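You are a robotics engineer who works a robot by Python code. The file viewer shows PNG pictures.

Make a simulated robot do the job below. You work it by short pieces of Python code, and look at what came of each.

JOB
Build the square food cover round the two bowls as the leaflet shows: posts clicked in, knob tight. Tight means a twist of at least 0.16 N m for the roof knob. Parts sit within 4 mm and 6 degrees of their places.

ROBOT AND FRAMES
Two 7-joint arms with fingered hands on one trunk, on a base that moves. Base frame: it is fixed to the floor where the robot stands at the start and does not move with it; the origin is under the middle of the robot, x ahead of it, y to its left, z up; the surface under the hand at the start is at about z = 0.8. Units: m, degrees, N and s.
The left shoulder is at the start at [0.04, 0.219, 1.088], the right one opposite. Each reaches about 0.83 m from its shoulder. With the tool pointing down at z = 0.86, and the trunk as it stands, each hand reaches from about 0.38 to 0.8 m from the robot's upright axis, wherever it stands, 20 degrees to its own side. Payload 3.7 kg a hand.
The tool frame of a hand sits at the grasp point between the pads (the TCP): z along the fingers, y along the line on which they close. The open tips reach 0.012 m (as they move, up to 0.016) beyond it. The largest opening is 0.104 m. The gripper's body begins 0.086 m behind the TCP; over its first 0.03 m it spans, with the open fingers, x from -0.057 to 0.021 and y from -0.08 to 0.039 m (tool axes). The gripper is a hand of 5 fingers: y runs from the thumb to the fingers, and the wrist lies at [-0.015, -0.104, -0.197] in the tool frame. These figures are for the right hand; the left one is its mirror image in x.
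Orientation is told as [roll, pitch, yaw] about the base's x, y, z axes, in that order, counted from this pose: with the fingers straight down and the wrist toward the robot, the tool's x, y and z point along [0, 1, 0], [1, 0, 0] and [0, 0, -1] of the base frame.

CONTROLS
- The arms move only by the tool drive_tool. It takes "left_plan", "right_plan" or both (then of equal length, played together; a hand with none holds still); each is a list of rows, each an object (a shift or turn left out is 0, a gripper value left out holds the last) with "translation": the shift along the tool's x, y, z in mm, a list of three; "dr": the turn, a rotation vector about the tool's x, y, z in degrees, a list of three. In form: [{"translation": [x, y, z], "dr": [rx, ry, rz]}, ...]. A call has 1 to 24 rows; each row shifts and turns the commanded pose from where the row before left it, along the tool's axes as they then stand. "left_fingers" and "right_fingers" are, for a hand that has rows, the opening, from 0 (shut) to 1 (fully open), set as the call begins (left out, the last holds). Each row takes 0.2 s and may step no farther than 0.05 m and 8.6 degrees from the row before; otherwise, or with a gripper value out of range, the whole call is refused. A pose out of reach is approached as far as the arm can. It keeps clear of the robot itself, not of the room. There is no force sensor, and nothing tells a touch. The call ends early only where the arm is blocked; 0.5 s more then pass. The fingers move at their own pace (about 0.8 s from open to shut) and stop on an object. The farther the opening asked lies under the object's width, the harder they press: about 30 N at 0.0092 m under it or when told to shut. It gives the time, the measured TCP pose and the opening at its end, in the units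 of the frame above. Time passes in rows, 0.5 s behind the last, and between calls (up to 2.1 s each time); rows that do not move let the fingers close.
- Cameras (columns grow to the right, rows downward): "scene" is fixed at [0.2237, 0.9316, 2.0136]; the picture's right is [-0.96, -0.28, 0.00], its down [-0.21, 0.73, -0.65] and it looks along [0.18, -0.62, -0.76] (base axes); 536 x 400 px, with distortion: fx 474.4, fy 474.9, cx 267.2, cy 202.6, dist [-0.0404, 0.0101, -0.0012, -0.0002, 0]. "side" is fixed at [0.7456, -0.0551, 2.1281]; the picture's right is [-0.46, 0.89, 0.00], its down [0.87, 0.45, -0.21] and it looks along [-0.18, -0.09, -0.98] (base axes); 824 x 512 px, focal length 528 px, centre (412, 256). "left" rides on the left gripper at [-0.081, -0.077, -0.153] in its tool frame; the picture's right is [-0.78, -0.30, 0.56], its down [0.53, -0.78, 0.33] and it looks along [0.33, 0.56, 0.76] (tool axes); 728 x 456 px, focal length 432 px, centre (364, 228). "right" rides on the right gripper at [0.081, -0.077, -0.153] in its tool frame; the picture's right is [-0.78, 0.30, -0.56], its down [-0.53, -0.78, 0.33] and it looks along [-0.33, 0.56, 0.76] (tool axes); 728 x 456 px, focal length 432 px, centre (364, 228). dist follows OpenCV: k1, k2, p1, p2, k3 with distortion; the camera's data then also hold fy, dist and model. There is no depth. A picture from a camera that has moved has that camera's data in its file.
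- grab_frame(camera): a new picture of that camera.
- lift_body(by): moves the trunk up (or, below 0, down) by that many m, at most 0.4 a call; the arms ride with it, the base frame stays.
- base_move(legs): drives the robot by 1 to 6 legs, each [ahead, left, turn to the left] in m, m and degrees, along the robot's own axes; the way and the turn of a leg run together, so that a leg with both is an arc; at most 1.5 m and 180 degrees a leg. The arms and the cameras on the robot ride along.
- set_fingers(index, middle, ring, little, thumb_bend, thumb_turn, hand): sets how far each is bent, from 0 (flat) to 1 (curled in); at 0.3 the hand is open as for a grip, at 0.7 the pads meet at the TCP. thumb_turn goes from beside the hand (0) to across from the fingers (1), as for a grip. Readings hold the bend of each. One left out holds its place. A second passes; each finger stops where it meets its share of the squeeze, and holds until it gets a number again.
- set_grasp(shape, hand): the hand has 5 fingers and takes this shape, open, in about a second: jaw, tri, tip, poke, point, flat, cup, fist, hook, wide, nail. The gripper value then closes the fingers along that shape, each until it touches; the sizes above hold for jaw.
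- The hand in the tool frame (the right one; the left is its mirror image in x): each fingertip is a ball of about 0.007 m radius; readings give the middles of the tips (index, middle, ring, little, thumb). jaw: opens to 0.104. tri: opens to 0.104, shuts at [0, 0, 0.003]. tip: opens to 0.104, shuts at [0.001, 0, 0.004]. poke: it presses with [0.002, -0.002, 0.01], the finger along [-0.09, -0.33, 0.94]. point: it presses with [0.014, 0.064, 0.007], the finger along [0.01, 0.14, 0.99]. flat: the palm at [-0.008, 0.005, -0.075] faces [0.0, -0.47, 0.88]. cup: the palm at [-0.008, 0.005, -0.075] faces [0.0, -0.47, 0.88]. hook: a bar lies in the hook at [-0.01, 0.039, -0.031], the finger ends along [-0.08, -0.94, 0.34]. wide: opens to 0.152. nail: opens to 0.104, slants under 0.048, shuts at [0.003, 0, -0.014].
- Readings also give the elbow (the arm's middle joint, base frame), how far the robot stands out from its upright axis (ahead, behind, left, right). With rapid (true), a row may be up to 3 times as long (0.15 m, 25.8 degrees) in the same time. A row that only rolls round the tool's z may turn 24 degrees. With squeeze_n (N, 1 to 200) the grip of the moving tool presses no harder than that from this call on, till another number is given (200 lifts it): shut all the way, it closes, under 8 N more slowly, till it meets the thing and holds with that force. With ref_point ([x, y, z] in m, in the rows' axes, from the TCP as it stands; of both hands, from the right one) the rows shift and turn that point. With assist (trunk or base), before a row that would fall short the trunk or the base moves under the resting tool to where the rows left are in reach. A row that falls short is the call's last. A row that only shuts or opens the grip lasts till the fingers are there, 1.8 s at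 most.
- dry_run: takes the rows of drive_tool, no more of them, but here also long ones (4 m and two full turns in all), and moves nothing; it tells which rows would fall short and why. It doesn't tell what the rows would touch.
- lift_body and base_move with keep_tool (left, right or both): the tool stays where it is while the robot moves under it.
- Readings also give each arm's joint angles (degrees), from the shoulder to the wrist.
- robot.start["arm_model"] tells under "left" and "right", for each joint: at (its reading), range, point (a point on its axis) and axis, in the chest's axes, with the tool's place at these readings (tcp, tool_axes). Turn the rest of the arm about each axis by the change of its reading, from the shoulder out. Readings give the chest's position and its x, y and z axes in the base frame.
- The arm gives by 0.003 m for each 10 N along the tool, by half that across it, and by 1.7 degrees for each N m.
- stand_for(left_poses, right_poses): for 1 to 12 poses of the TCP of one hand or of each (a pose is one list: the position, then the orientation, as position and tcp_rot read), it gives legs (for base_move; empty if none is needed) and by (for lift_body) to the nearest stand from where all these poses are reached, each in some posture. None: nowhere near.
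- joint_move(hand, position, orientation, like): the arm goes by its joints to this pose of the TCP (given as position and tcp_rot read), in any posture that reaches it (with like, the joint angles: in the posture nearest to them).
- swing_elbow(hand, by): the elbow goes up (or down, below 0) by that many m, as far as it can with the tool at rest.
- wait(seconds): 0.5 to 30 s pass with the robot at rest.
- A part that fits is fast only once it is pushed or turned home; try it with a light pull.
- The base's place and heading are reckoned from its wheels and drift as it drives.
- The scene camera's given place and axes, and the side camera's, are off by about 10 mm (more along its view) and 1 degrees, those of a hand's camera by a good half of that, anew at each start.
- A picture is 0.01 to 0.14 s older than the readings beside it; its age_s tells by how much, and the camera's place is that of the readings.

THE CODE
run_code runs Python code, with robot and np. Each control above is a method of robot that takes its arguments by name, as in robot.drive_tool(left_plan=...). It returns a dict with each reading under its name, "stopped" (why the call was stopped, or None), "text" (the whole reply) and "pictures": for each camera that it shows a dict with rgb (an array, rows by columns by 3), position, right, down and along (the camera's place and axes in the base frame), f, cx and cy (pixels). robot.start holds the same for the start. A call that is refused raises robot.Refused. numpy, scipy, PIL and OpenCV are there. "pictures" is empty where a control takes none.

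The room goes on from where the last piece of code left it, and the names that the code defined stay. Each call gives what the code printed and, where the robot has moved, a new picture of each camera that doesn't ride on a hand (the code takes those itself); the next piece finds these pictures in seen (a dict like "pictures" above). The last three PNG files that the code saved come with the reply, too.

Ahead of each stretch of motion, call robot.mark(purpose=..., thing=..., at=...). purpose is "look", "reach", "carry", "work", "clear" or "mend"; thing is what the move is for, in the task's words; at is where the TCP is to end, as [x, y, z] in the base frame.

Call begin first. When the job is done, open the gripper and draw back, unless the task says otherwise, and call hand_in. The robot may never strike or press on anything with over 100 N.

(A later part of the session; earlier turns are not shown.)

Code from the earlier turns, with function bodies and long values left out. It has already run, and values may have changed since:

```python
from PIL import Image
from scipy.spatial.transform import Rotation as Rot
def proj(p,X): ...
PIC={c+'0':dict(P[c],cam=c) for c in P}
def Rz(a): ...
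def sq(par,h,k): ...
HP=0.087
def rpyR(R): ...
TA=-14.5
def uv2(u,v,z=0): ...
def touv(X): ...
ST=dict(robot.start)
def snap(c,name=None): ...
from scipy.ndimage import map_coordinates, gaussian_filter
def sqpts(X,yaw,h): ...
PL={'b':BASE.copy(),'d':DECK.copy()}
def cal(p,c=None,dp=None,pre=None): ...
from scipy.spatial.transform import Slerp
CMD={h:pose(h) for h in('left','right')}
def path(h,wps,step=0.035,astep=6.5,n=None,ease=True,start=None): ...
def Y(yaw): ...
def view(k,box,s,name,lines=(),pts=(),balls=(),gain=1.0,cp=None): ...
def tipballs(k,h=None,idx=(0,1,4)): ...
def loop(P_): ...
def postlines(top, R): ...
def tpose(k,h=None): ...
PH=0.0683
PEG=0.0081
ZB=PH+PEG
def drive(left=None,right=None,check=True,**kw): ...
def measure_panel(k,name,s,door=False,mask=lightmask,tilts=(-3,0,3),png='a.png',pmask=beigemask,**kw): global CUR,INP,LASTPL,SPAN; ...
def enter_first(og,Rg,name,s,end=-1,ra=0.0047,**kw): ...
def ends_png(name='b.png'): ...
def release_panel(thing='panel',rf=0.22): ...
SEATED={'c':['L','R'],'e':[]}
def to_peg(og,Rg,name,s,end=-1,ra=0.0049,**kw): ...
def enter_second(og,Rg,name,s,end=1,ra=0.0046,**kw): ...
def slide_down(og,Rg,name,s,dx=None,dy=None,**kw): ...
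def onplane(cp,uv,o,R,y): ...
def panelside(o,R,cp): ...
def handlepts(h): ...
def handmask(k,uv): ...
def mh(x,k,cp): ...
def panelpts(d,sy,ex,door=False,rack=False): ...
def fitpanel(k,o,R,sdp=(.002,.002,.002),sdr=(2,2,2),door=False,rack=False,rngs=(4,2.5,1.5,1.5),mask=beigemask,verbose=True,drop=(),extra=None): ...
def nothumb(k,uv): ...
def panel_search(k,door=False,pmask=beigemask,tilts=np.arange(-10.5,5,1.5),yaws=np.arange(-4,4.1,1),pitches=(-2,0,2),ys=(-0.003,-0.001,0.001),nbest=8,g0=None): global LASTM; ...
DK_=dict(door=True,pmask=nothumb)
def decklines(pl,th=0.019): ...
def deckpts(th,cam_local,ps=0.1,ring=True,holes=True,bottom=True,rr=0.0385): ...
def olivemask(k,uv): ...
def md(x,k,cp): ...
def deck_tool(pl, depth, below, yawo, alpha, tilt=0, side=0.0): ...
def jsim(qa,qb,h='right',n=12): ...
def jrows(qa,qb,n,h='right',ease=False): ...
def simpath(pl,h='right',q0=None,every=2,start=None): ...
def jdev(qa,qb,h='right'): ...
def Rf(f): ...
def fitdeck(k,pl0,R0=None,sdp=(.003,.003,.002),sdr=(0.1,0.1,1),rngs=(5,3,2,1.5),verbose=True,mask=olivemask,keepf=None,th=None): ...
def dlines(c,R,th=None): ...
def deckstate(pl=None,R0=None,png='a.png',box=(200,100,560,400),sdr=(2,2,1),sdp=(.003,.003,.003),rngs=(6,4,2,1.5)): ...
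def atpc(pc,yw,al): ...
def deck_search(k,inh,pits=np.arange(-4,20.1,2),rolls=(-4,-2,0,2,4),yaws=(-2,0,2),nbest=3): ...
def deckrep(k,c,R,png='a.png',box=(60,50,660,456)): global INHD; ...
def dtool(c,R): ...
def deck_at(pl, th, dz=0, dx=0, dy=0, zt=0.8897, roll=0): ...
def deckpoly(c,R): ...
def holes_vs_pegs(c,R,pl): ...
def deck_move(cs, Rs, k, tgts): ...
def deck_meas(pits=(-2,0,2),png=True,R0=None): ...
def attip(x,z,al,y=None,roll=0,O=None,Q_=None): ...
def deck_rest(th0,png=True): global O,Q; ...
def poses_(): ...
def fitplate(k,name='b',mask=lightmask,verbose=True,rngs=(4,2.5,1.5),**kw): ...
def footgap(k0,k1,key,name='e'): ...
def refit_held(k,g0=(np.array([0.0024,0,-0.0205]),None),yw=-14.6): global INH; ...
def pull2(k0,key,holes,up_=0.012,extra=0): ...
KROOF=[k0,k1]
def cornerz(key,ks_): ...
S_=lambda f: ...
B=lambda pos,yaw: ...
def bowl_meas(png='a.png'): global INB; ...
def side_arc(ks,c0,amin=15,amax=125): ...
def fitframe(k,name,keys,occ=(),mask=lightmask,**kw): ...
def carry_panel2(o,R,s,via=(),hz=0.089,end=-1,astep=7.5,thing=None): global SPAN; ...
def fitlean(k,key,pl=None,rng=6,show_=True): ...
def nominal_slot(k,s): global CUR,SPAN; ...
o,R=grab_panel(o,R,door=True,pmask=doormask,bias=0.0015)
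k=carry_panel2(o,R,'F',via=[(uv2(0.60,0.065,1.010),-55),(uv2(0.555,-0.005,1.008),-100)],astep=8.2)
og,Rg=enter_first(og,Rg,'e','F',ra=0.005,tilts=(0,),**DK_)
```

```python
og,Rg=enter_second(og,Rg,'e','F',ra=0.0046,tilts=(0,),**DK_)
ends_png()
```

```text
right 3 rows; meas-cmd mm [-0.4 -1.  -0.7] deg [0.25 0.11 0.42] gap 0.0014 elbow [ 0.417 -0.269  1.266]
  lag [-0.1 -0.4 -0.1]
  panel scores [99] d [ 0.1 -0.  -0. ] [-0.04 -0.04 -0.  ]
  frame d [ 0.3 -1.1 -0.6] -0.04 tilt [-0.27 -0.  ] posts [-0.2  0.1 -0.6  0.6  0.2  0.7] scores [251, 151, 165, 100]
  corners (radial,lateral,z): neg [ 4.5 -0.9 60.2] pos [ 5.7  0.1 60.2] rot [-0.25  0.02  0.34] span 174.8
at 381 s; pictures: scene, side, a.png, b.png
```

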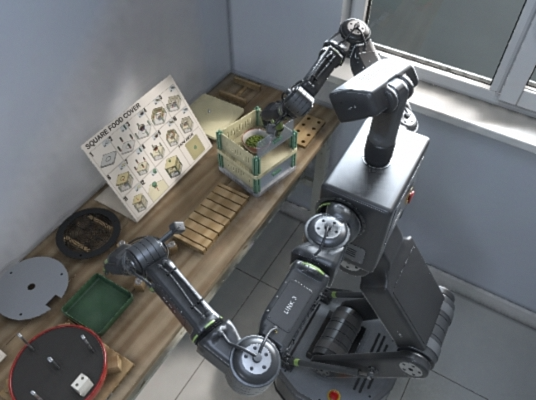

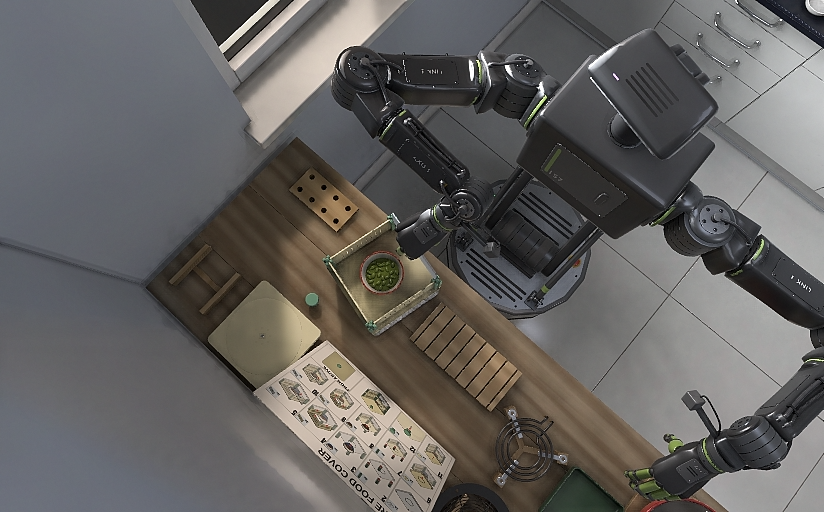

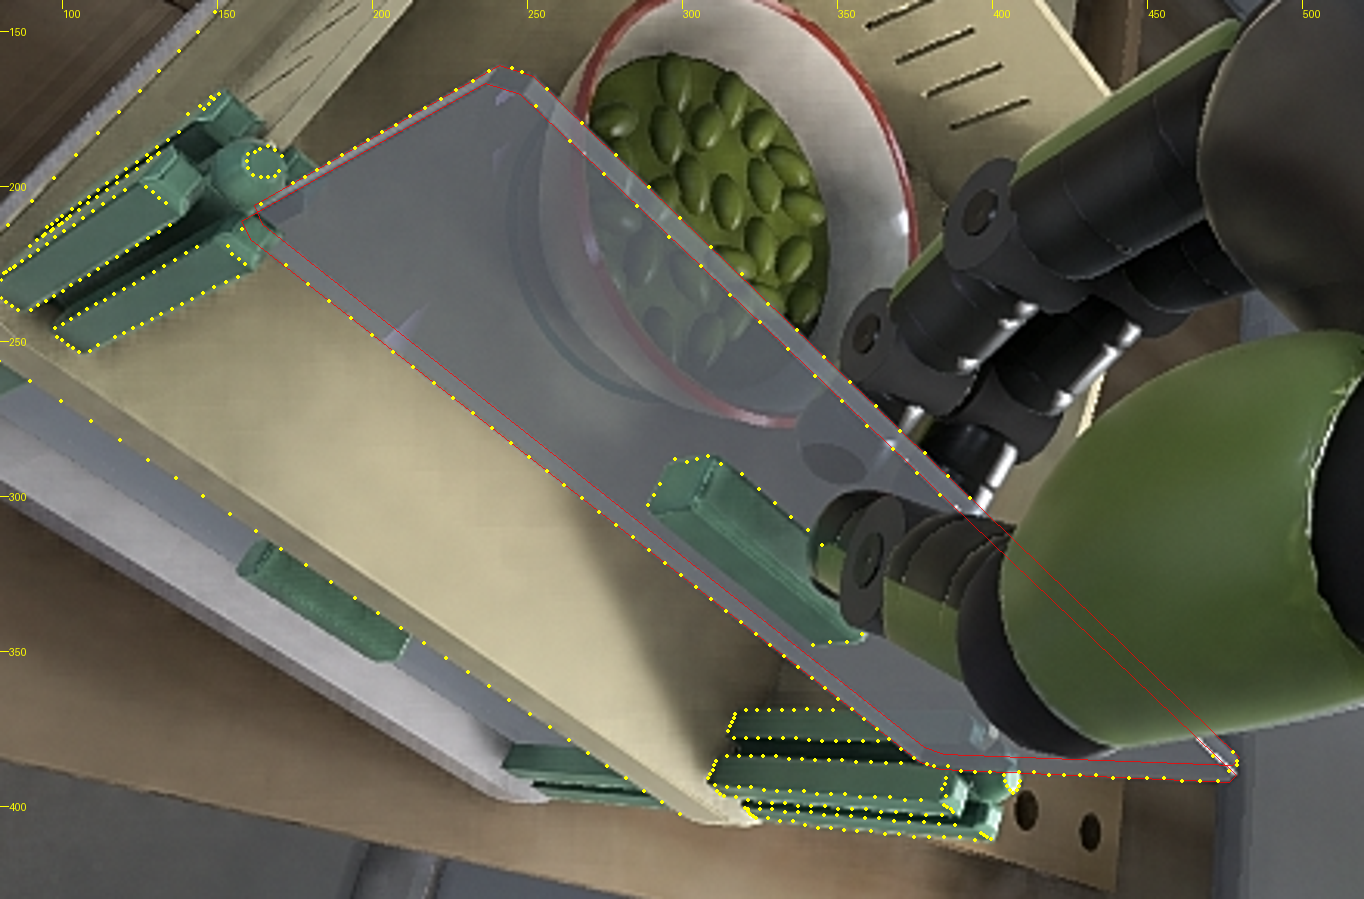

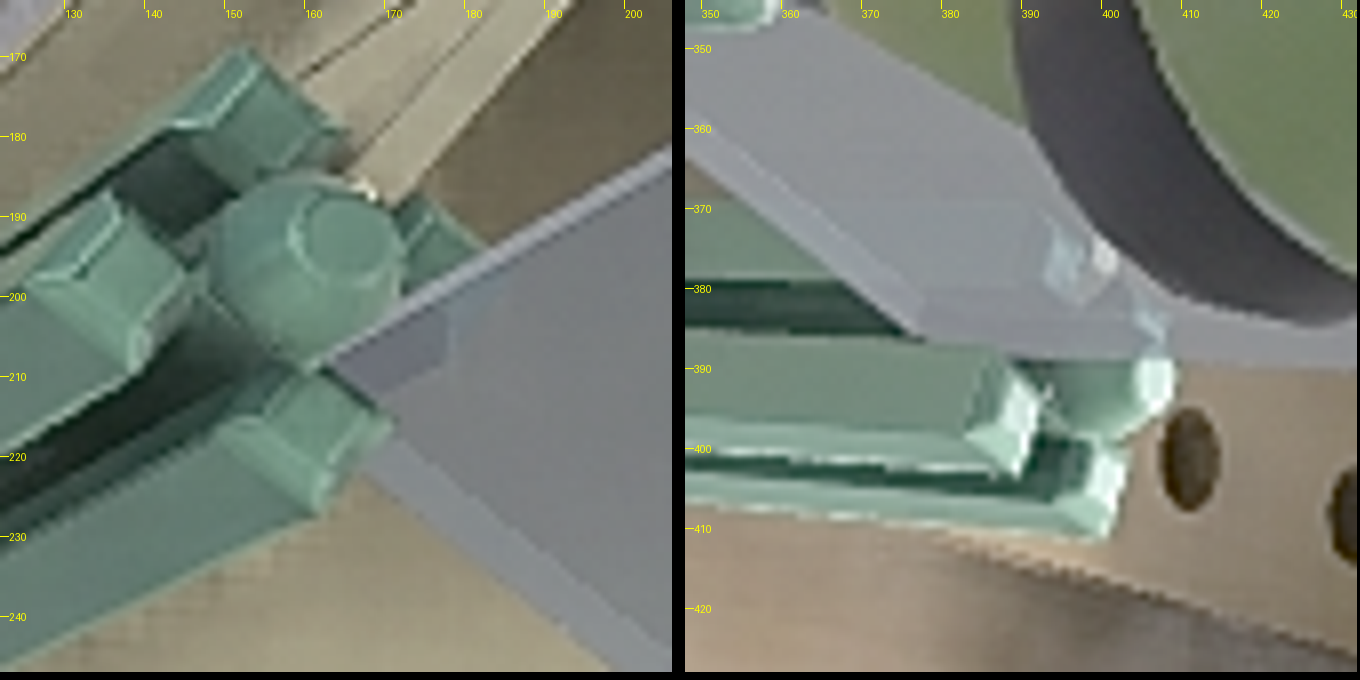

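```python
k=slide_down(og,Rg,'e','F')
```

```text
right 6 rows; meas-cmd mm [-1.   2.7  1.4] deg [0.2  0.08 0.18] gap 0.0014 elbow [ 0.432 -0.259  1.235]
  lag [-0.8  1.1  0.6] panel bottom by hand pose -0.5
at 383 s; pictures: scene, side, a.png
```

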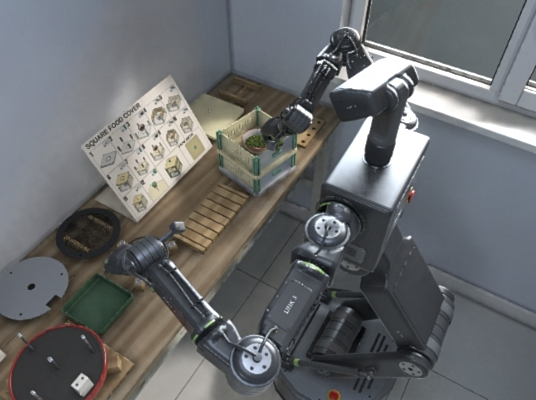

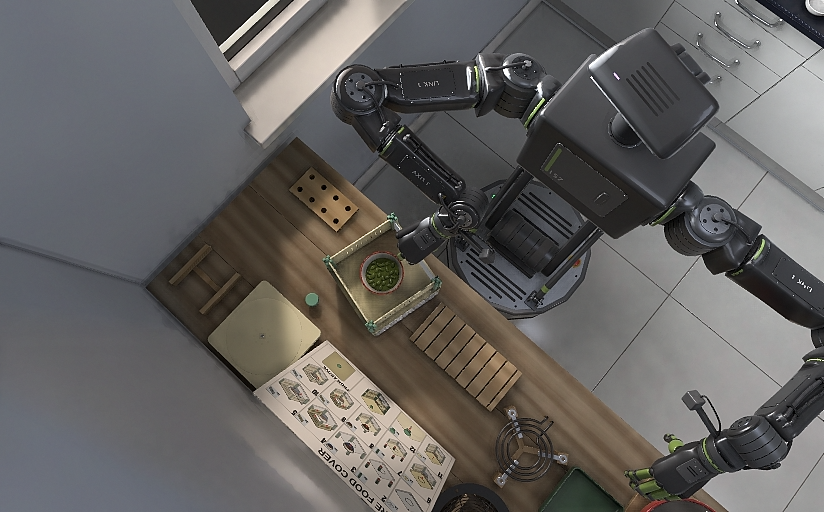

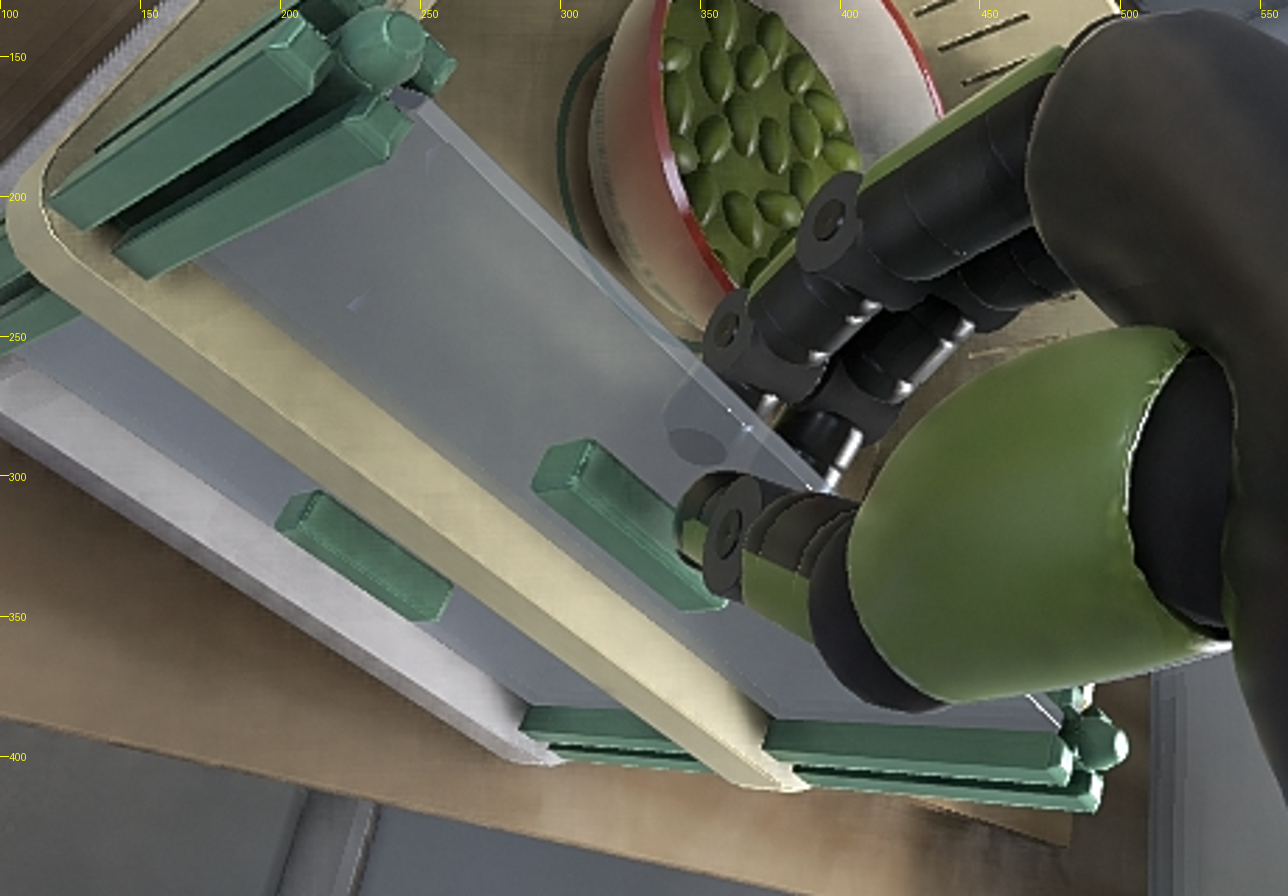

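```python
k=release_panel('door'); SEATED['e'].append('F')
view(k,(100,110,560,450),2.6,'a.png')
import types
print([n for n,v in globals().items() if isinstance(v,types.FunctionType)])
```

```text
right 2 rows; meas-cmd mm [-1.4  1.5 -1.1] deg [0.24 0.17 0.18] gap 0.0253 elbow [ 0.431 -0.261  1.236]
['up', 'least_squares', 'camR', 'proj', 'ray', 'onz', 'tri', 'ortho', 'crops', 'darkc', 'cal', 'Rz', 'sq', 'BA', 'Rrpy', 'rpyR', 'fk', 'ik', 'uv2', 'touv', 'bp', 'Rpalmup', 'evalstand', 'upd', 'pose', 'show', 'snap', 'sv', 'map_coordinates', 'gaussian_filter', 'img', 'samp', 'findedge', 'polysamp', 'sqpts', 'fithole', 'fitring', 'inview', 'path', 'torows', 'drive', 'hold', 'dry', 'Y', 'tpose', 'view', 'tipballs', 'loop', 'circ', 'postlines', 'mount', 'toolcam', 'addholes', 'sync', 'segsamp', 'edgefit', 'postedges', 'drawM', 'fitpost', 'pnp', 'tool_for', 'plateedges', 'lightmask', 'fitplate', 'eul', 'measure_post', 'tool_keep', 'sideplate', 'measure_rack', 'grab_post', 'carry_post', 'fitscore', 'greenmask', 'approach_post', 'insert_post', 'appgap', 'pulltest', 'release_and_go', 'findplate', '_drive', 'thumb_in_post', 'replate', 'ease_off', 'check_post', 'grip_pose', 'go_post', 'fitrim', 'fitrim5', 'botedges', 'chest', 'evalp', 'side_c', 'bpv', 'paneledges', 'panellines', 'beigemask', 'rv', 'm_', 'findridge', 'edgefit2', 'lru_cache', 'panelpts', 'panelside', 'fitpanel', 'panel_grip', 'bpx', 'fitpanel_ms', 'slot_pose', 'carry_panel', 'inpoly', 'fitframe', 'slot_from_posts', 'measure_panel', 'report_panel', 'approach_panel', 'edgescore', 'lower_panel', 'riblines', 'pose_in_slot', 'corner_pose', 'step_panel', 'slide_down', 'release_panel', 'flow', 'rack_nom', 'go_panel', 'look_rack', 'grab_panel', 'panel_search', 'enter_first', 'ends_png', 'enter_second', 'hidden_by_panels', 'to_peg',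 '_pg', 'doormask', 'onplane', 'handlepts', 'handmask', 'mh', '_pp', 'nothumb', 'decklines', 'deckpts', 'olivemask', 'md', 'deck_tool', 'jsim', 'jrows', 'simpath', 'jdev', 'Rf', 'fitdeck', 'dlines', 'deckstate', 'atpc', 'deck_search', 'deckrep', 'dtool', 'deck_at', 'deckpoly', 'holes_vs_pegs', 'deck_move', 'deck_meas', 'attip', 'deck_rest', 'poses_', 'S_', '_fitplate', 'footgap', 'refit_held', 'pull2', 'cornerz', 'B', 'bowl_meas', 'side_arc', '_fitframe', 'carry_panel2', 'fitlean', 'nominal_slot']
at 385 s; pictures: scene, side, a.png
```

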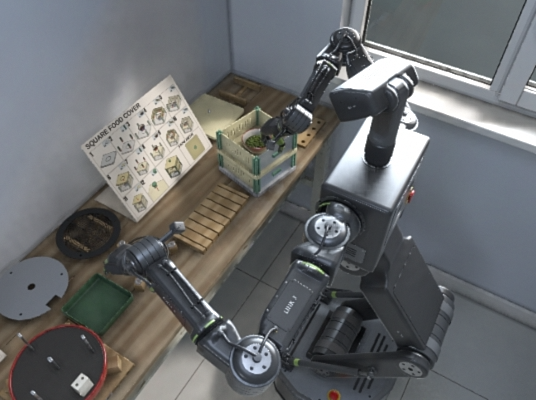

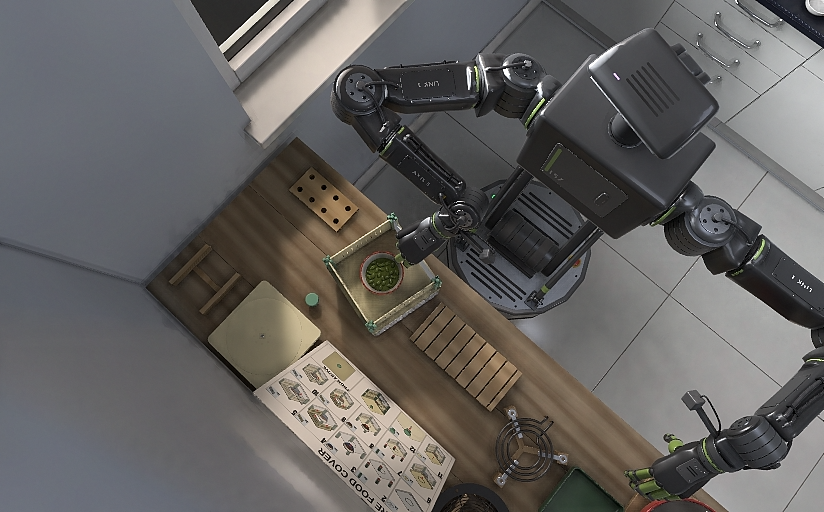

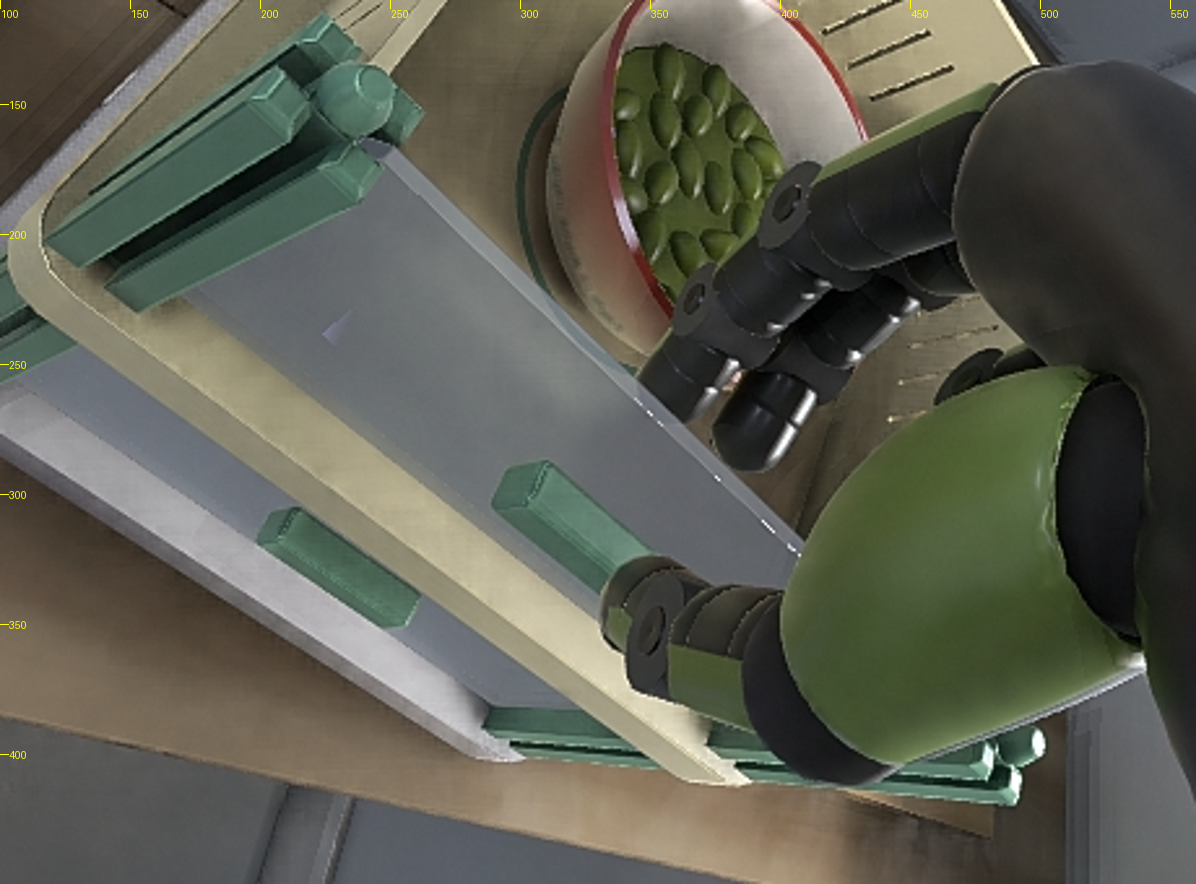

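```python
print(KROOF, list(PIC)[-26:]); print(touv(ST['chest position']),ST['robot x, y, heading'],ST['stands out'],ST['trunk travel left (down, up)'])
ks=snap('side'); KS_T2=ks
view(ks,(150,220,400,420),5,'a.png',gain=1.3)
kk=[k_ for k_ in list(PIC)[-26:] if k_.startswith('right')]
for k_ in kk: print(k_,touv(tpose(k_)[0]).round(3),rpyR(tpose(k_)[1]).round(0))
view(KROOF[0],(0,0,728,456),1.8,'b.png',gain=1.2)
```

```text
['right185', 'right186'] ['right236', 'right237', 'right238', 'right239', 'right240', 'right241', 'right242', 'right243', 'right244', 'right245', 'right246', 'right247', 'right248', 'right249', 'right250', 'right251', 'right252', 'right253', 'right254', 'right255', 'right256', 'right257', 'right258', 'right259', 'right260', 'right261']
[0.1467 0.1531 1.1716] [0.1798, 0.1072, -14.1] [0.492, 0.338, 0.597, 0.485] [-0.409, 0.063]
right237 [0.629 0.236 0.866] [-0. -0. 75.]
right238 [ 0.597 -0.133  1.058] [-3. -0. 61.]
right239 [ 0.598 -0.131  1.041] [-3. -3. 60.]
right240 [ 0.595 -0.132  1.032] [-3. -3. 60.]
right241 [ 0.598 -0.133  1.022] [ 0. -3. 60.]
right242 [ 0.6   -0.133  0.962] [ 0. -3. 60.]
right243 [ 0.6   -0.133  0.966] [ 0. -3. 60.]
right244 [0.633 0.268 0.91 ] [-0. -0. 74.]
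right245 [0.63  0.266 0.866] [-0. -0. 75.]
right246 [0.628 0.268 0.866] [-0. -0. 75.]
right247 [ 0.708 -0.068  1.056] [ -3.   1. -29.]
right248 [ 0.706 -0.068  1.04 ] [ -3.  -1. -27.]
right249 [ 0.707 -0.069  1.031] [ -3.  -2. -27.]
right250 [ 0.706 -0.071  1.023] [  0.  -1. -27.]
right251 [ 0.706 -0.072  0.963] [  0.  -2. -27.]
right252 [ 0.708 -0.073  0.964] [  0.  -2. -27.]
right253 [0.629 0.298 0.906] [-12.   0.  75.]
right254 [0.63  0.301 0.863] [-12.   0.  75.]
right255 [0.63  0.301 0.863] [-12.   0.  75.]
right256 [ 0.536 -0.023  1.057] [-15.   2. -29.]
right257 [ 0.539 -0.025  1.038] [-17.  -1. -26.]
right258 [ 0.538 -0.025  1.032] [-17.  -1. -26.]
right259 [ 0.538 -0.028  1.022] [-13.  -1. -26.]
right260 [ 0.537 -0.028  0.962] [-13.  -1. -26.]
right261 [ 0.538 -0.027  0.964] [-13.  -1. -26.]
at 385 s; pictures: a.png, b.png
```

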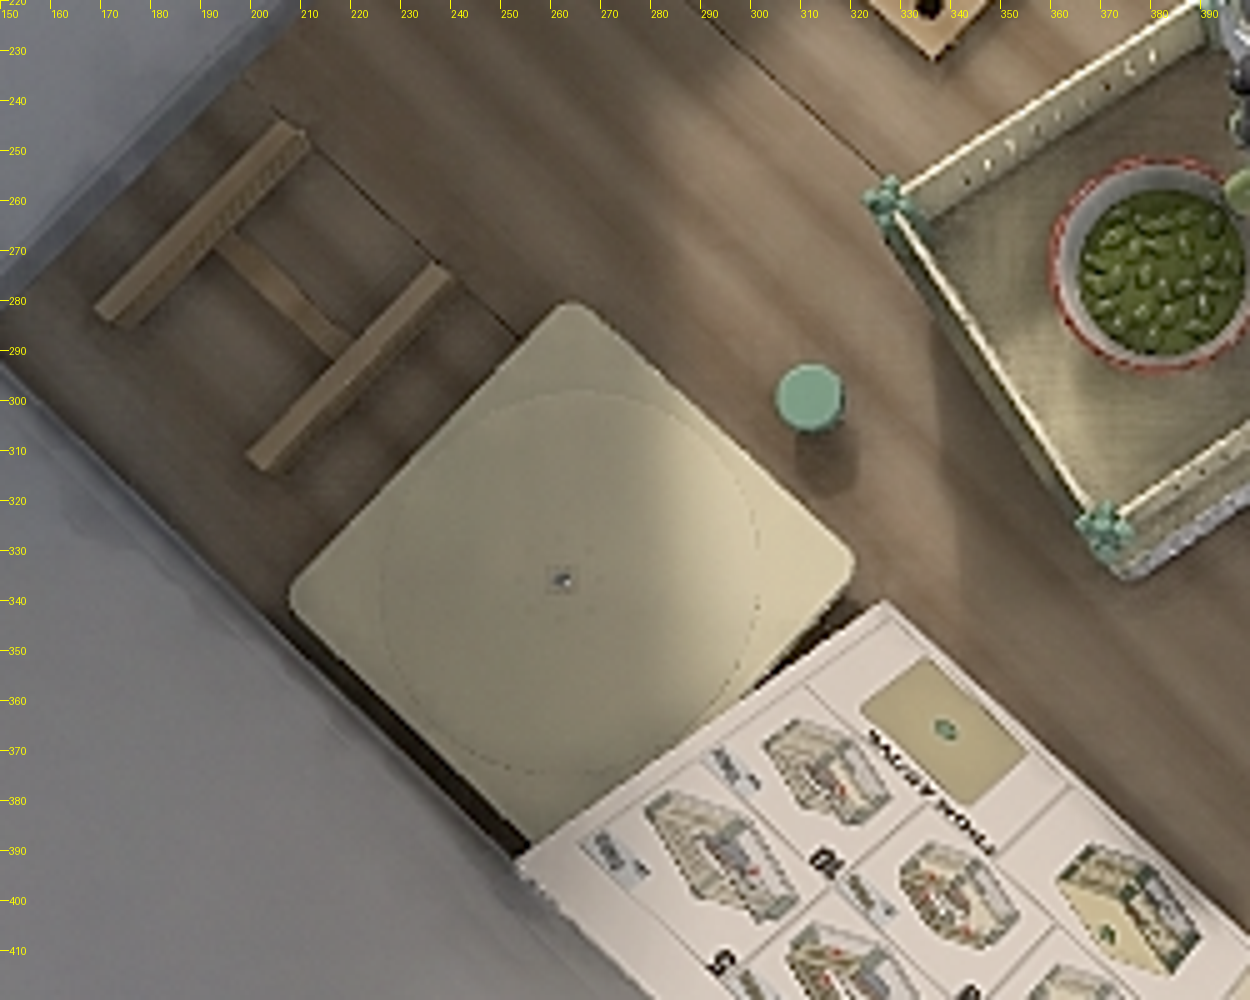

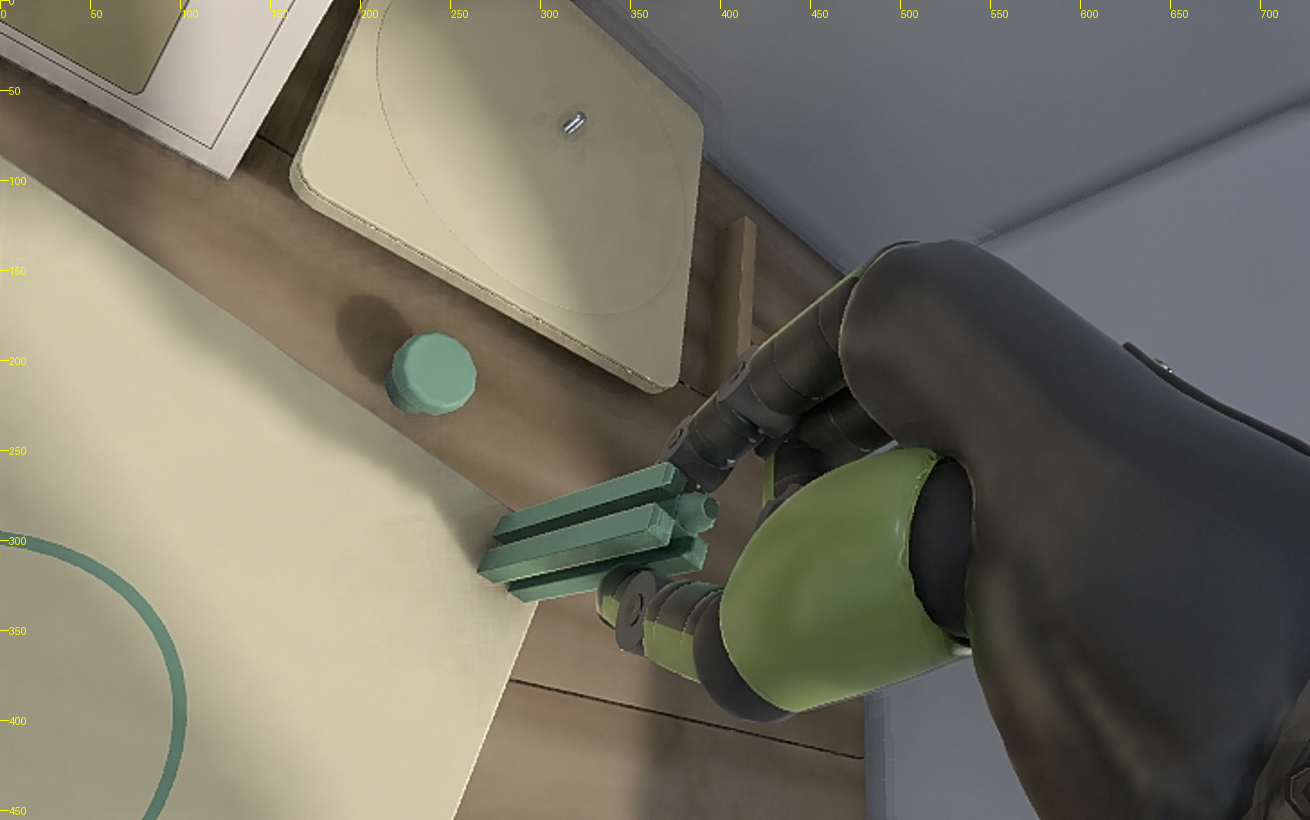

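```python
def roofpts(th,cam_local,ps=0.1,bottom=True):
    A=[];D=[]
    for i in range(4):
        M=Rz(90*i); vis=(M@[1,0,0])@cam_local>ps
        for t in np.linspace(-0.086,0.086,30):
            if not vis: A.append(M@[ps,t,0]);D.append(M@[0,1,0])
            elif bottom: A.append(M@[ps,t,-th]);D.append(M@[0,1,0])
    return np.array(A),np.array(D,float)
c0=uv2(0.917,-0.177,0.839)
KR=['right185','right247','right250','right251',KS_T2]
ims=[]
for k_ in KR:
    cp=cal(PIC[k_]); u=proj(cp,uv2(0.917,-0.177,0.851)); ims.append(view(k_,(u[0]-20,u[1]-20,u[0]+20,u[1]+20),11,None,gain=1.2))
o_=Image.new('RGB',(3*445,2*445))
for i,im in enumerate(ims): o_.paste(im,((i%3)*445,(i//3)*445))
o_.save('a.png')
o_=Image.new('RGB',(1400,900))
for i,k_ in enumerate(['right185','right251']):
    im=view(k_,(150,0,500,225),2,None,lines=[loop(sqpts(c0,TA,0.1)),(loop(sqpts(c0-[0,0,0.013],TA,0.1)),(255,255,0,160))]); o_.paste(im,(700*i,0))
im=view('right247',(150,0,500,225),2,None,lines=[loop(sqpts(c0,TA,0.1)),(loop(sqpts(c0-[0,0,0.013],TA,0.1)),(255,255,0,160))]); o_.paste(im,(0,450))
im=view(KS_T2,(180,265,355,400),3.3,None,lines=[loop(sqpts(c0,TA,0.1))]); o_.paste(im,(700,450)); o_.save('b.png')
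```

```text
at 385 s; pictures: a.png, b.png
```

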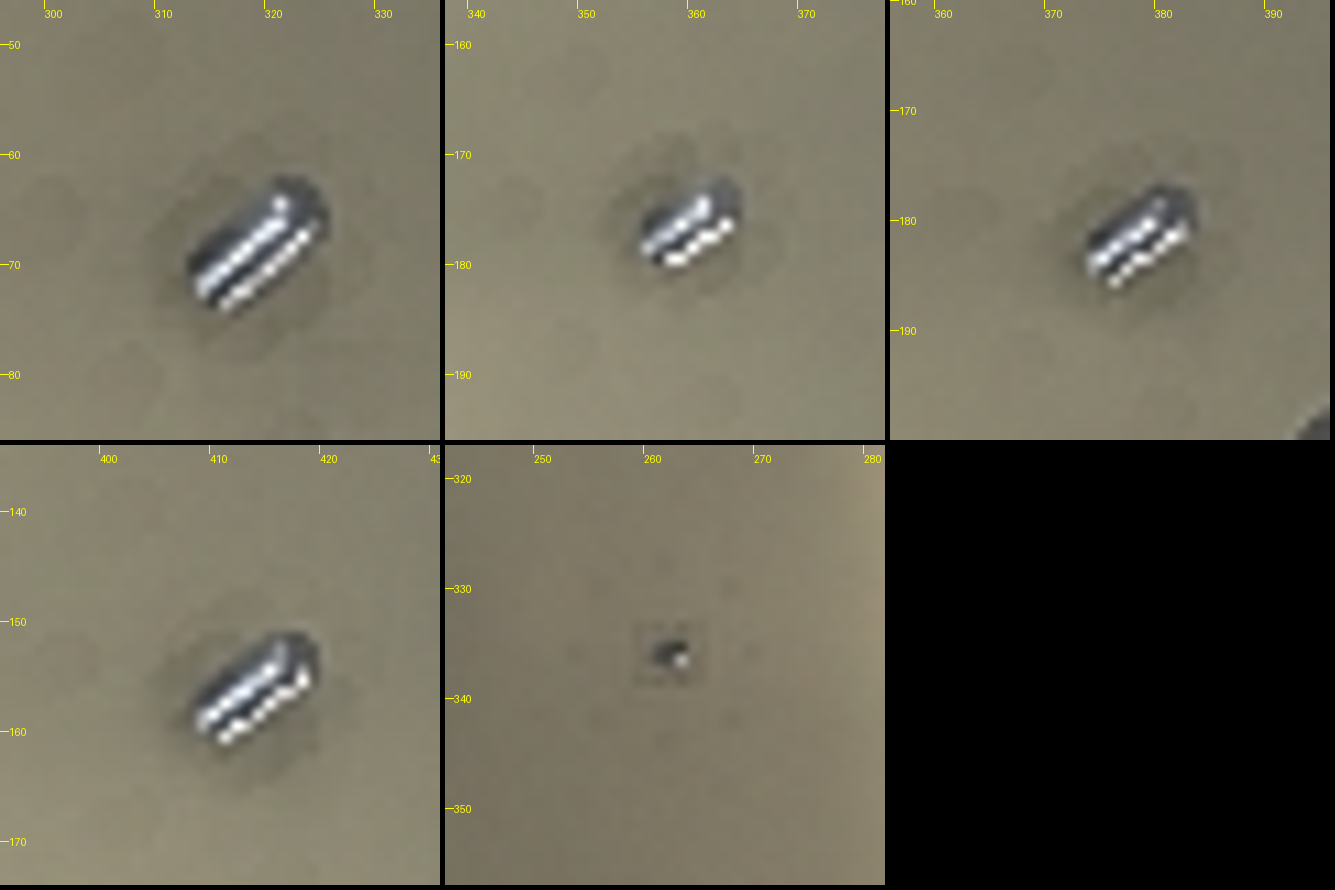

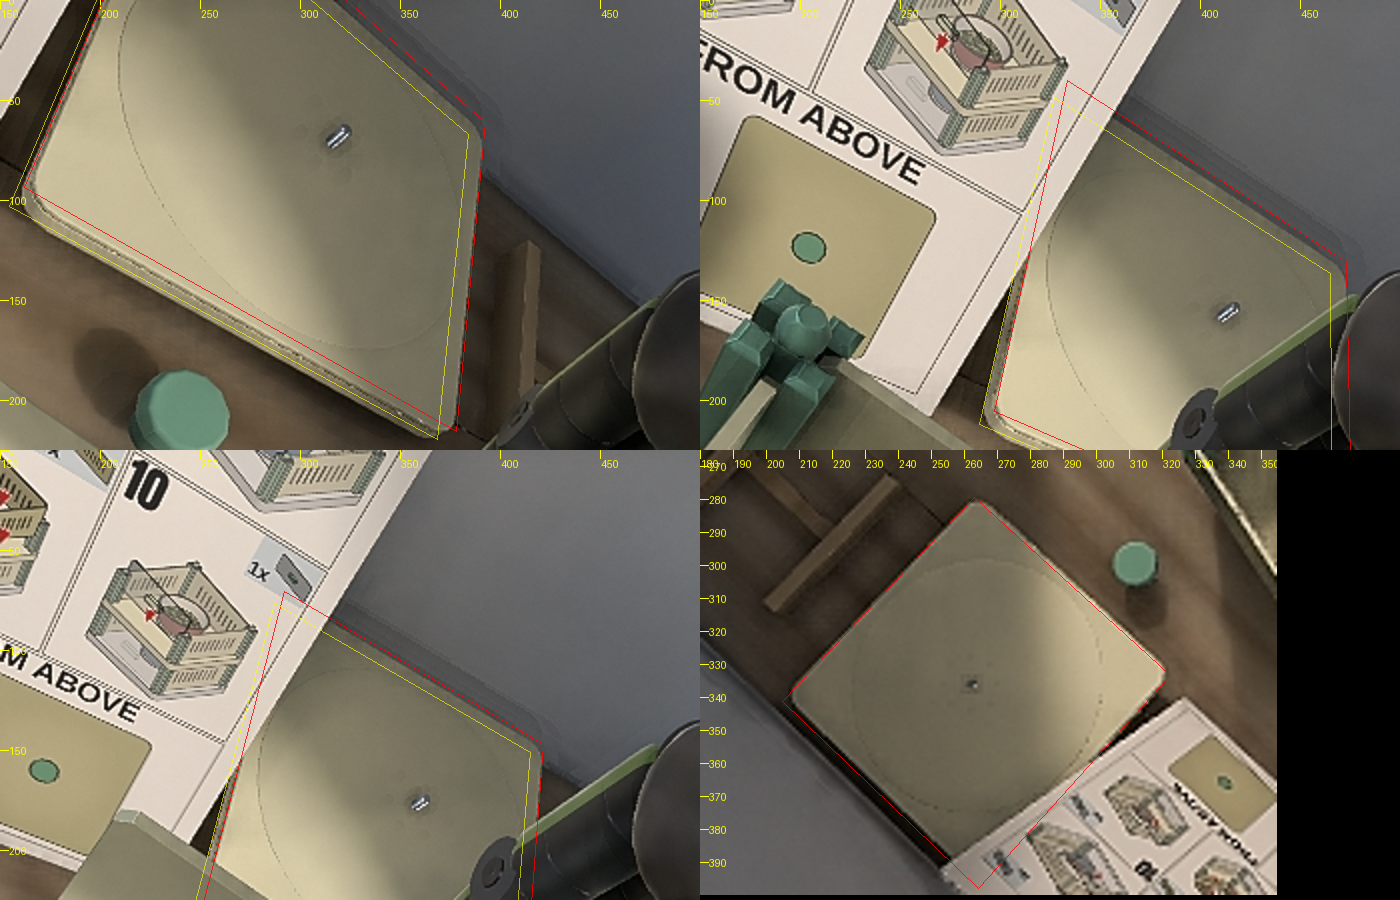

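```python
def stud_blob(k_,X0,r=13):
    cp=cal(PIC[k_]); u=proj(cp,X0); up_=proj(cp,X0+[0,0,0.001])-u; mmz=np.linalg.norm(up_); e1=up_/mmz; e2=np.array([-e1[1],e1[0]])
    s=np.arange(-r,r+.01,0.1); G=u+s[:,None,None]*e1+s[None,:,None]*e2
    rgb=PIC[k_]['rgb'].astype(float); Bm=map_coordinates(rgb[...,2]-0.5*(rgb[...,0]+rgb[...,1]),[G[...,1]-0.5,G[...,0]-0.5],order=1)
    bg=np.median(Bm); M=Bm>bg+0.5*(np.percentile(Bm,97)-bg)
    from scipy.ndimage import label; Lb,n=label(M); M=Lb==np.argmax(np.bincount(Lb.ravel())[1:])+1
    a=s[M.any(1)]; wd=np.percentile(M.sum(1)[M.any(1)],70)*0.1; cen=(M*s[None,:]).sum()/M.sum()
    d=X0-cp['position']; dist=np.linalg.norm(d); cth=abs(d[2])/dist; dv=d/dist; h_=np.cross(dv,[0,0,1]); h_/=np.linalg.norm(h_); pxw=abs((proj(cp,X0+0.001*h_)-u)@e2)
    dia=wd/pxw; sth=np.sqrt(1-cth**2); h=((a.max()-a.min())-dia*cth*mmz/sth)/mmz
    mid=u+e1*(a.max()+a.min())/2+e2*cen; print(k_,'dia',round(dia,2),'h',round(h,2),'mid px',mid.round(2),'theta',round(np.degrees(np.arccos(cth))))
    return mid
mids={k_:stud_blob(k_,uv2(0.917,-0.177,0.851)) for k_ in ['right185','right186','right247','right248','right250','right251','right252']}
```

```text
right185 dia 5.33 h 11.14 mid px [319.29  68.22] theta 53
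right186 dia 5.21 h 11.31 mid px [317.54  67.98] theta 52
right247 dia 6.06 h 10.79 mid px [360.27 176.06] theta 43
right248 dia 6.0 h 10.76 mid px [363.84 184.25] theta 46
right250 dia 6.07 h 11.36 mid px [378.69 181.16] theta 47
right251 dia 5.68 h 11.3 mid px [414.06 155.92] theta 52
right252 dia 5.77 h 10.75 mid px [413.55 155.59] theta 52
at 385 s; pictures: none, as the robot has not moved
```

```python
top=sq(PL['e'],HP,'NL')+[0,0,ZB]; print(touv(top),ZB,PEG,PH)
Rp=Y(-20); POCK=np.array([-0.0025,0.002,0.004])
robot.mark(purpose='mend',thing='post',at=list(top+[0,0,0.002]-Rp@POCK))
p,Rc=CMD['right']; hv=top+[0,0,0.017]-Rp@POCK
drive(right=[(p+[0,0,0.018],Rc),(p+[0,0,0.036],Rc)]+path('right',[(hv+[0,0,0.004]+0.35*np.r_[(p-hv)[:2],0],Slerp([0,1],Rot.from_matrix([Rc,Rp]))(0.7).as_matrix()),(hv,Rp)],start=(p+[0,0,0.036],Rc),step=0.03),rf=0.13)
k=snap('right'); t,R2=fitlean(k,'NL',rng=2); p,Rt=tpose(k); print('peg top in tool',(Rt.T@(t-p)*1000).round(1)); print(ST['right_fingertips'])
view(k,(200,180,480,420),4.5,'a.png',lines=postlines(t,R2),balls=tipballs(k),gain=1.2)
```

```text
[0.5587 0.0557 0.9822] 0.0764 0.0081 0.0683
right 6 rows; meas-cmd mm [1.3 0.4 0.2] deg [-0.13 -0.06 -0.  ] gap 0.0118 elbow [ 0.446 -0.237  1.247]
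  right263 NL score 2818 foot [-0.3  1.6  0.7] top [-0.5  1.5  0.7] lean [ 0.07 -0.18 -0.99]
peg top in tool [-3.5  1.1 19.3]
[[0.0091, 0.014, 0.0047], [-0.0088, 0.0139, 0.0039], [-0.0253, -0.0068, -0.0558], [-0.0366, -0.0083, -0.0613], [0.0004, -0.0149, 0.0029]]
at 386 s; pictures: scene, side, a.png
```

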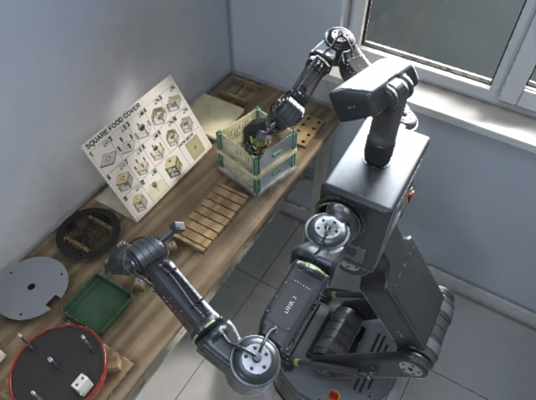

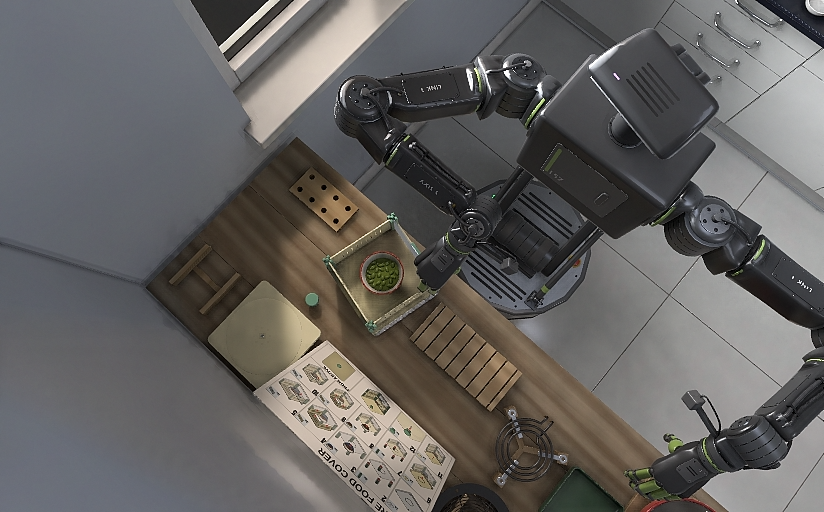

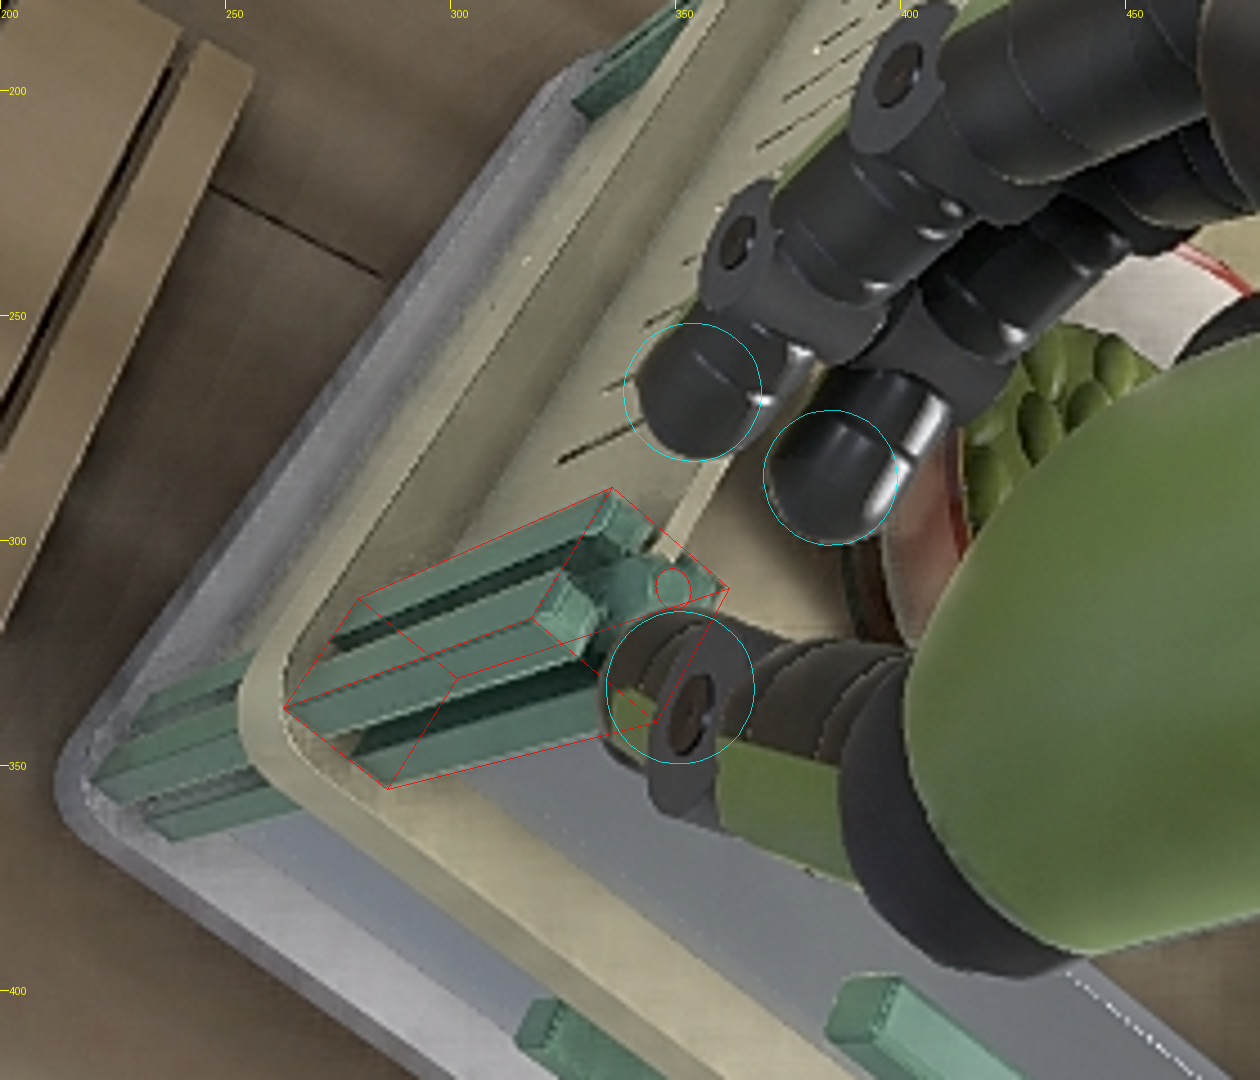

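```python
CMD['right']=(p,Rt); g=t-Rt@np.array([0.0,0.003,0.0062])
drive(right=[(g+[0,0,z],Rt) for z in (0.010,0.005,0.0,-0.004,-0.008)],rf=0.0,squeeze_n=25); c0=CMD['right']
k1=snap('right'); print('lag',((tpose(k1)[0]-c0[0])*1000).round(1)); t1,R1=fitlean(k1,'NL',rng=2); p1,Rt1=tpose(k1); print('peg top in tool',(Rt1.T@(t1-p1)*1000).round(1)); print(ST['right_fingertips'])
view(k1,(200,180,480,420),4.5,'a.png',lines=postlines(t1,R1),balls=tipballs(k1),gain=1.2)
```

```text
right 5 rows; meas-cmd mm [-4.7 -0.3  3.8] deg [-0.06 -0.01 -0.05] gap 0.0 elbow [ 0.447 -0.24   1.238]
lag [-4.5  0.3  3.1]
  right264 NL score 2313 foot [ 4.3 -0.1  0.5] top [5.5 0.5 0.5] lean [-0.49  0.86 -0.89]
peg top in tool [-0.7 13.2  1.6]
[[0.0077, 0.0005, 0.0036], [-0.0094, 0.0013, 0.0022], [-0.0249, -0.0074, -0.0613], [-0.036, -0.008, -0.0675], [0.001, 0.003, 0.0005]]
at 388 s; pictures: scene, side, a.png
```

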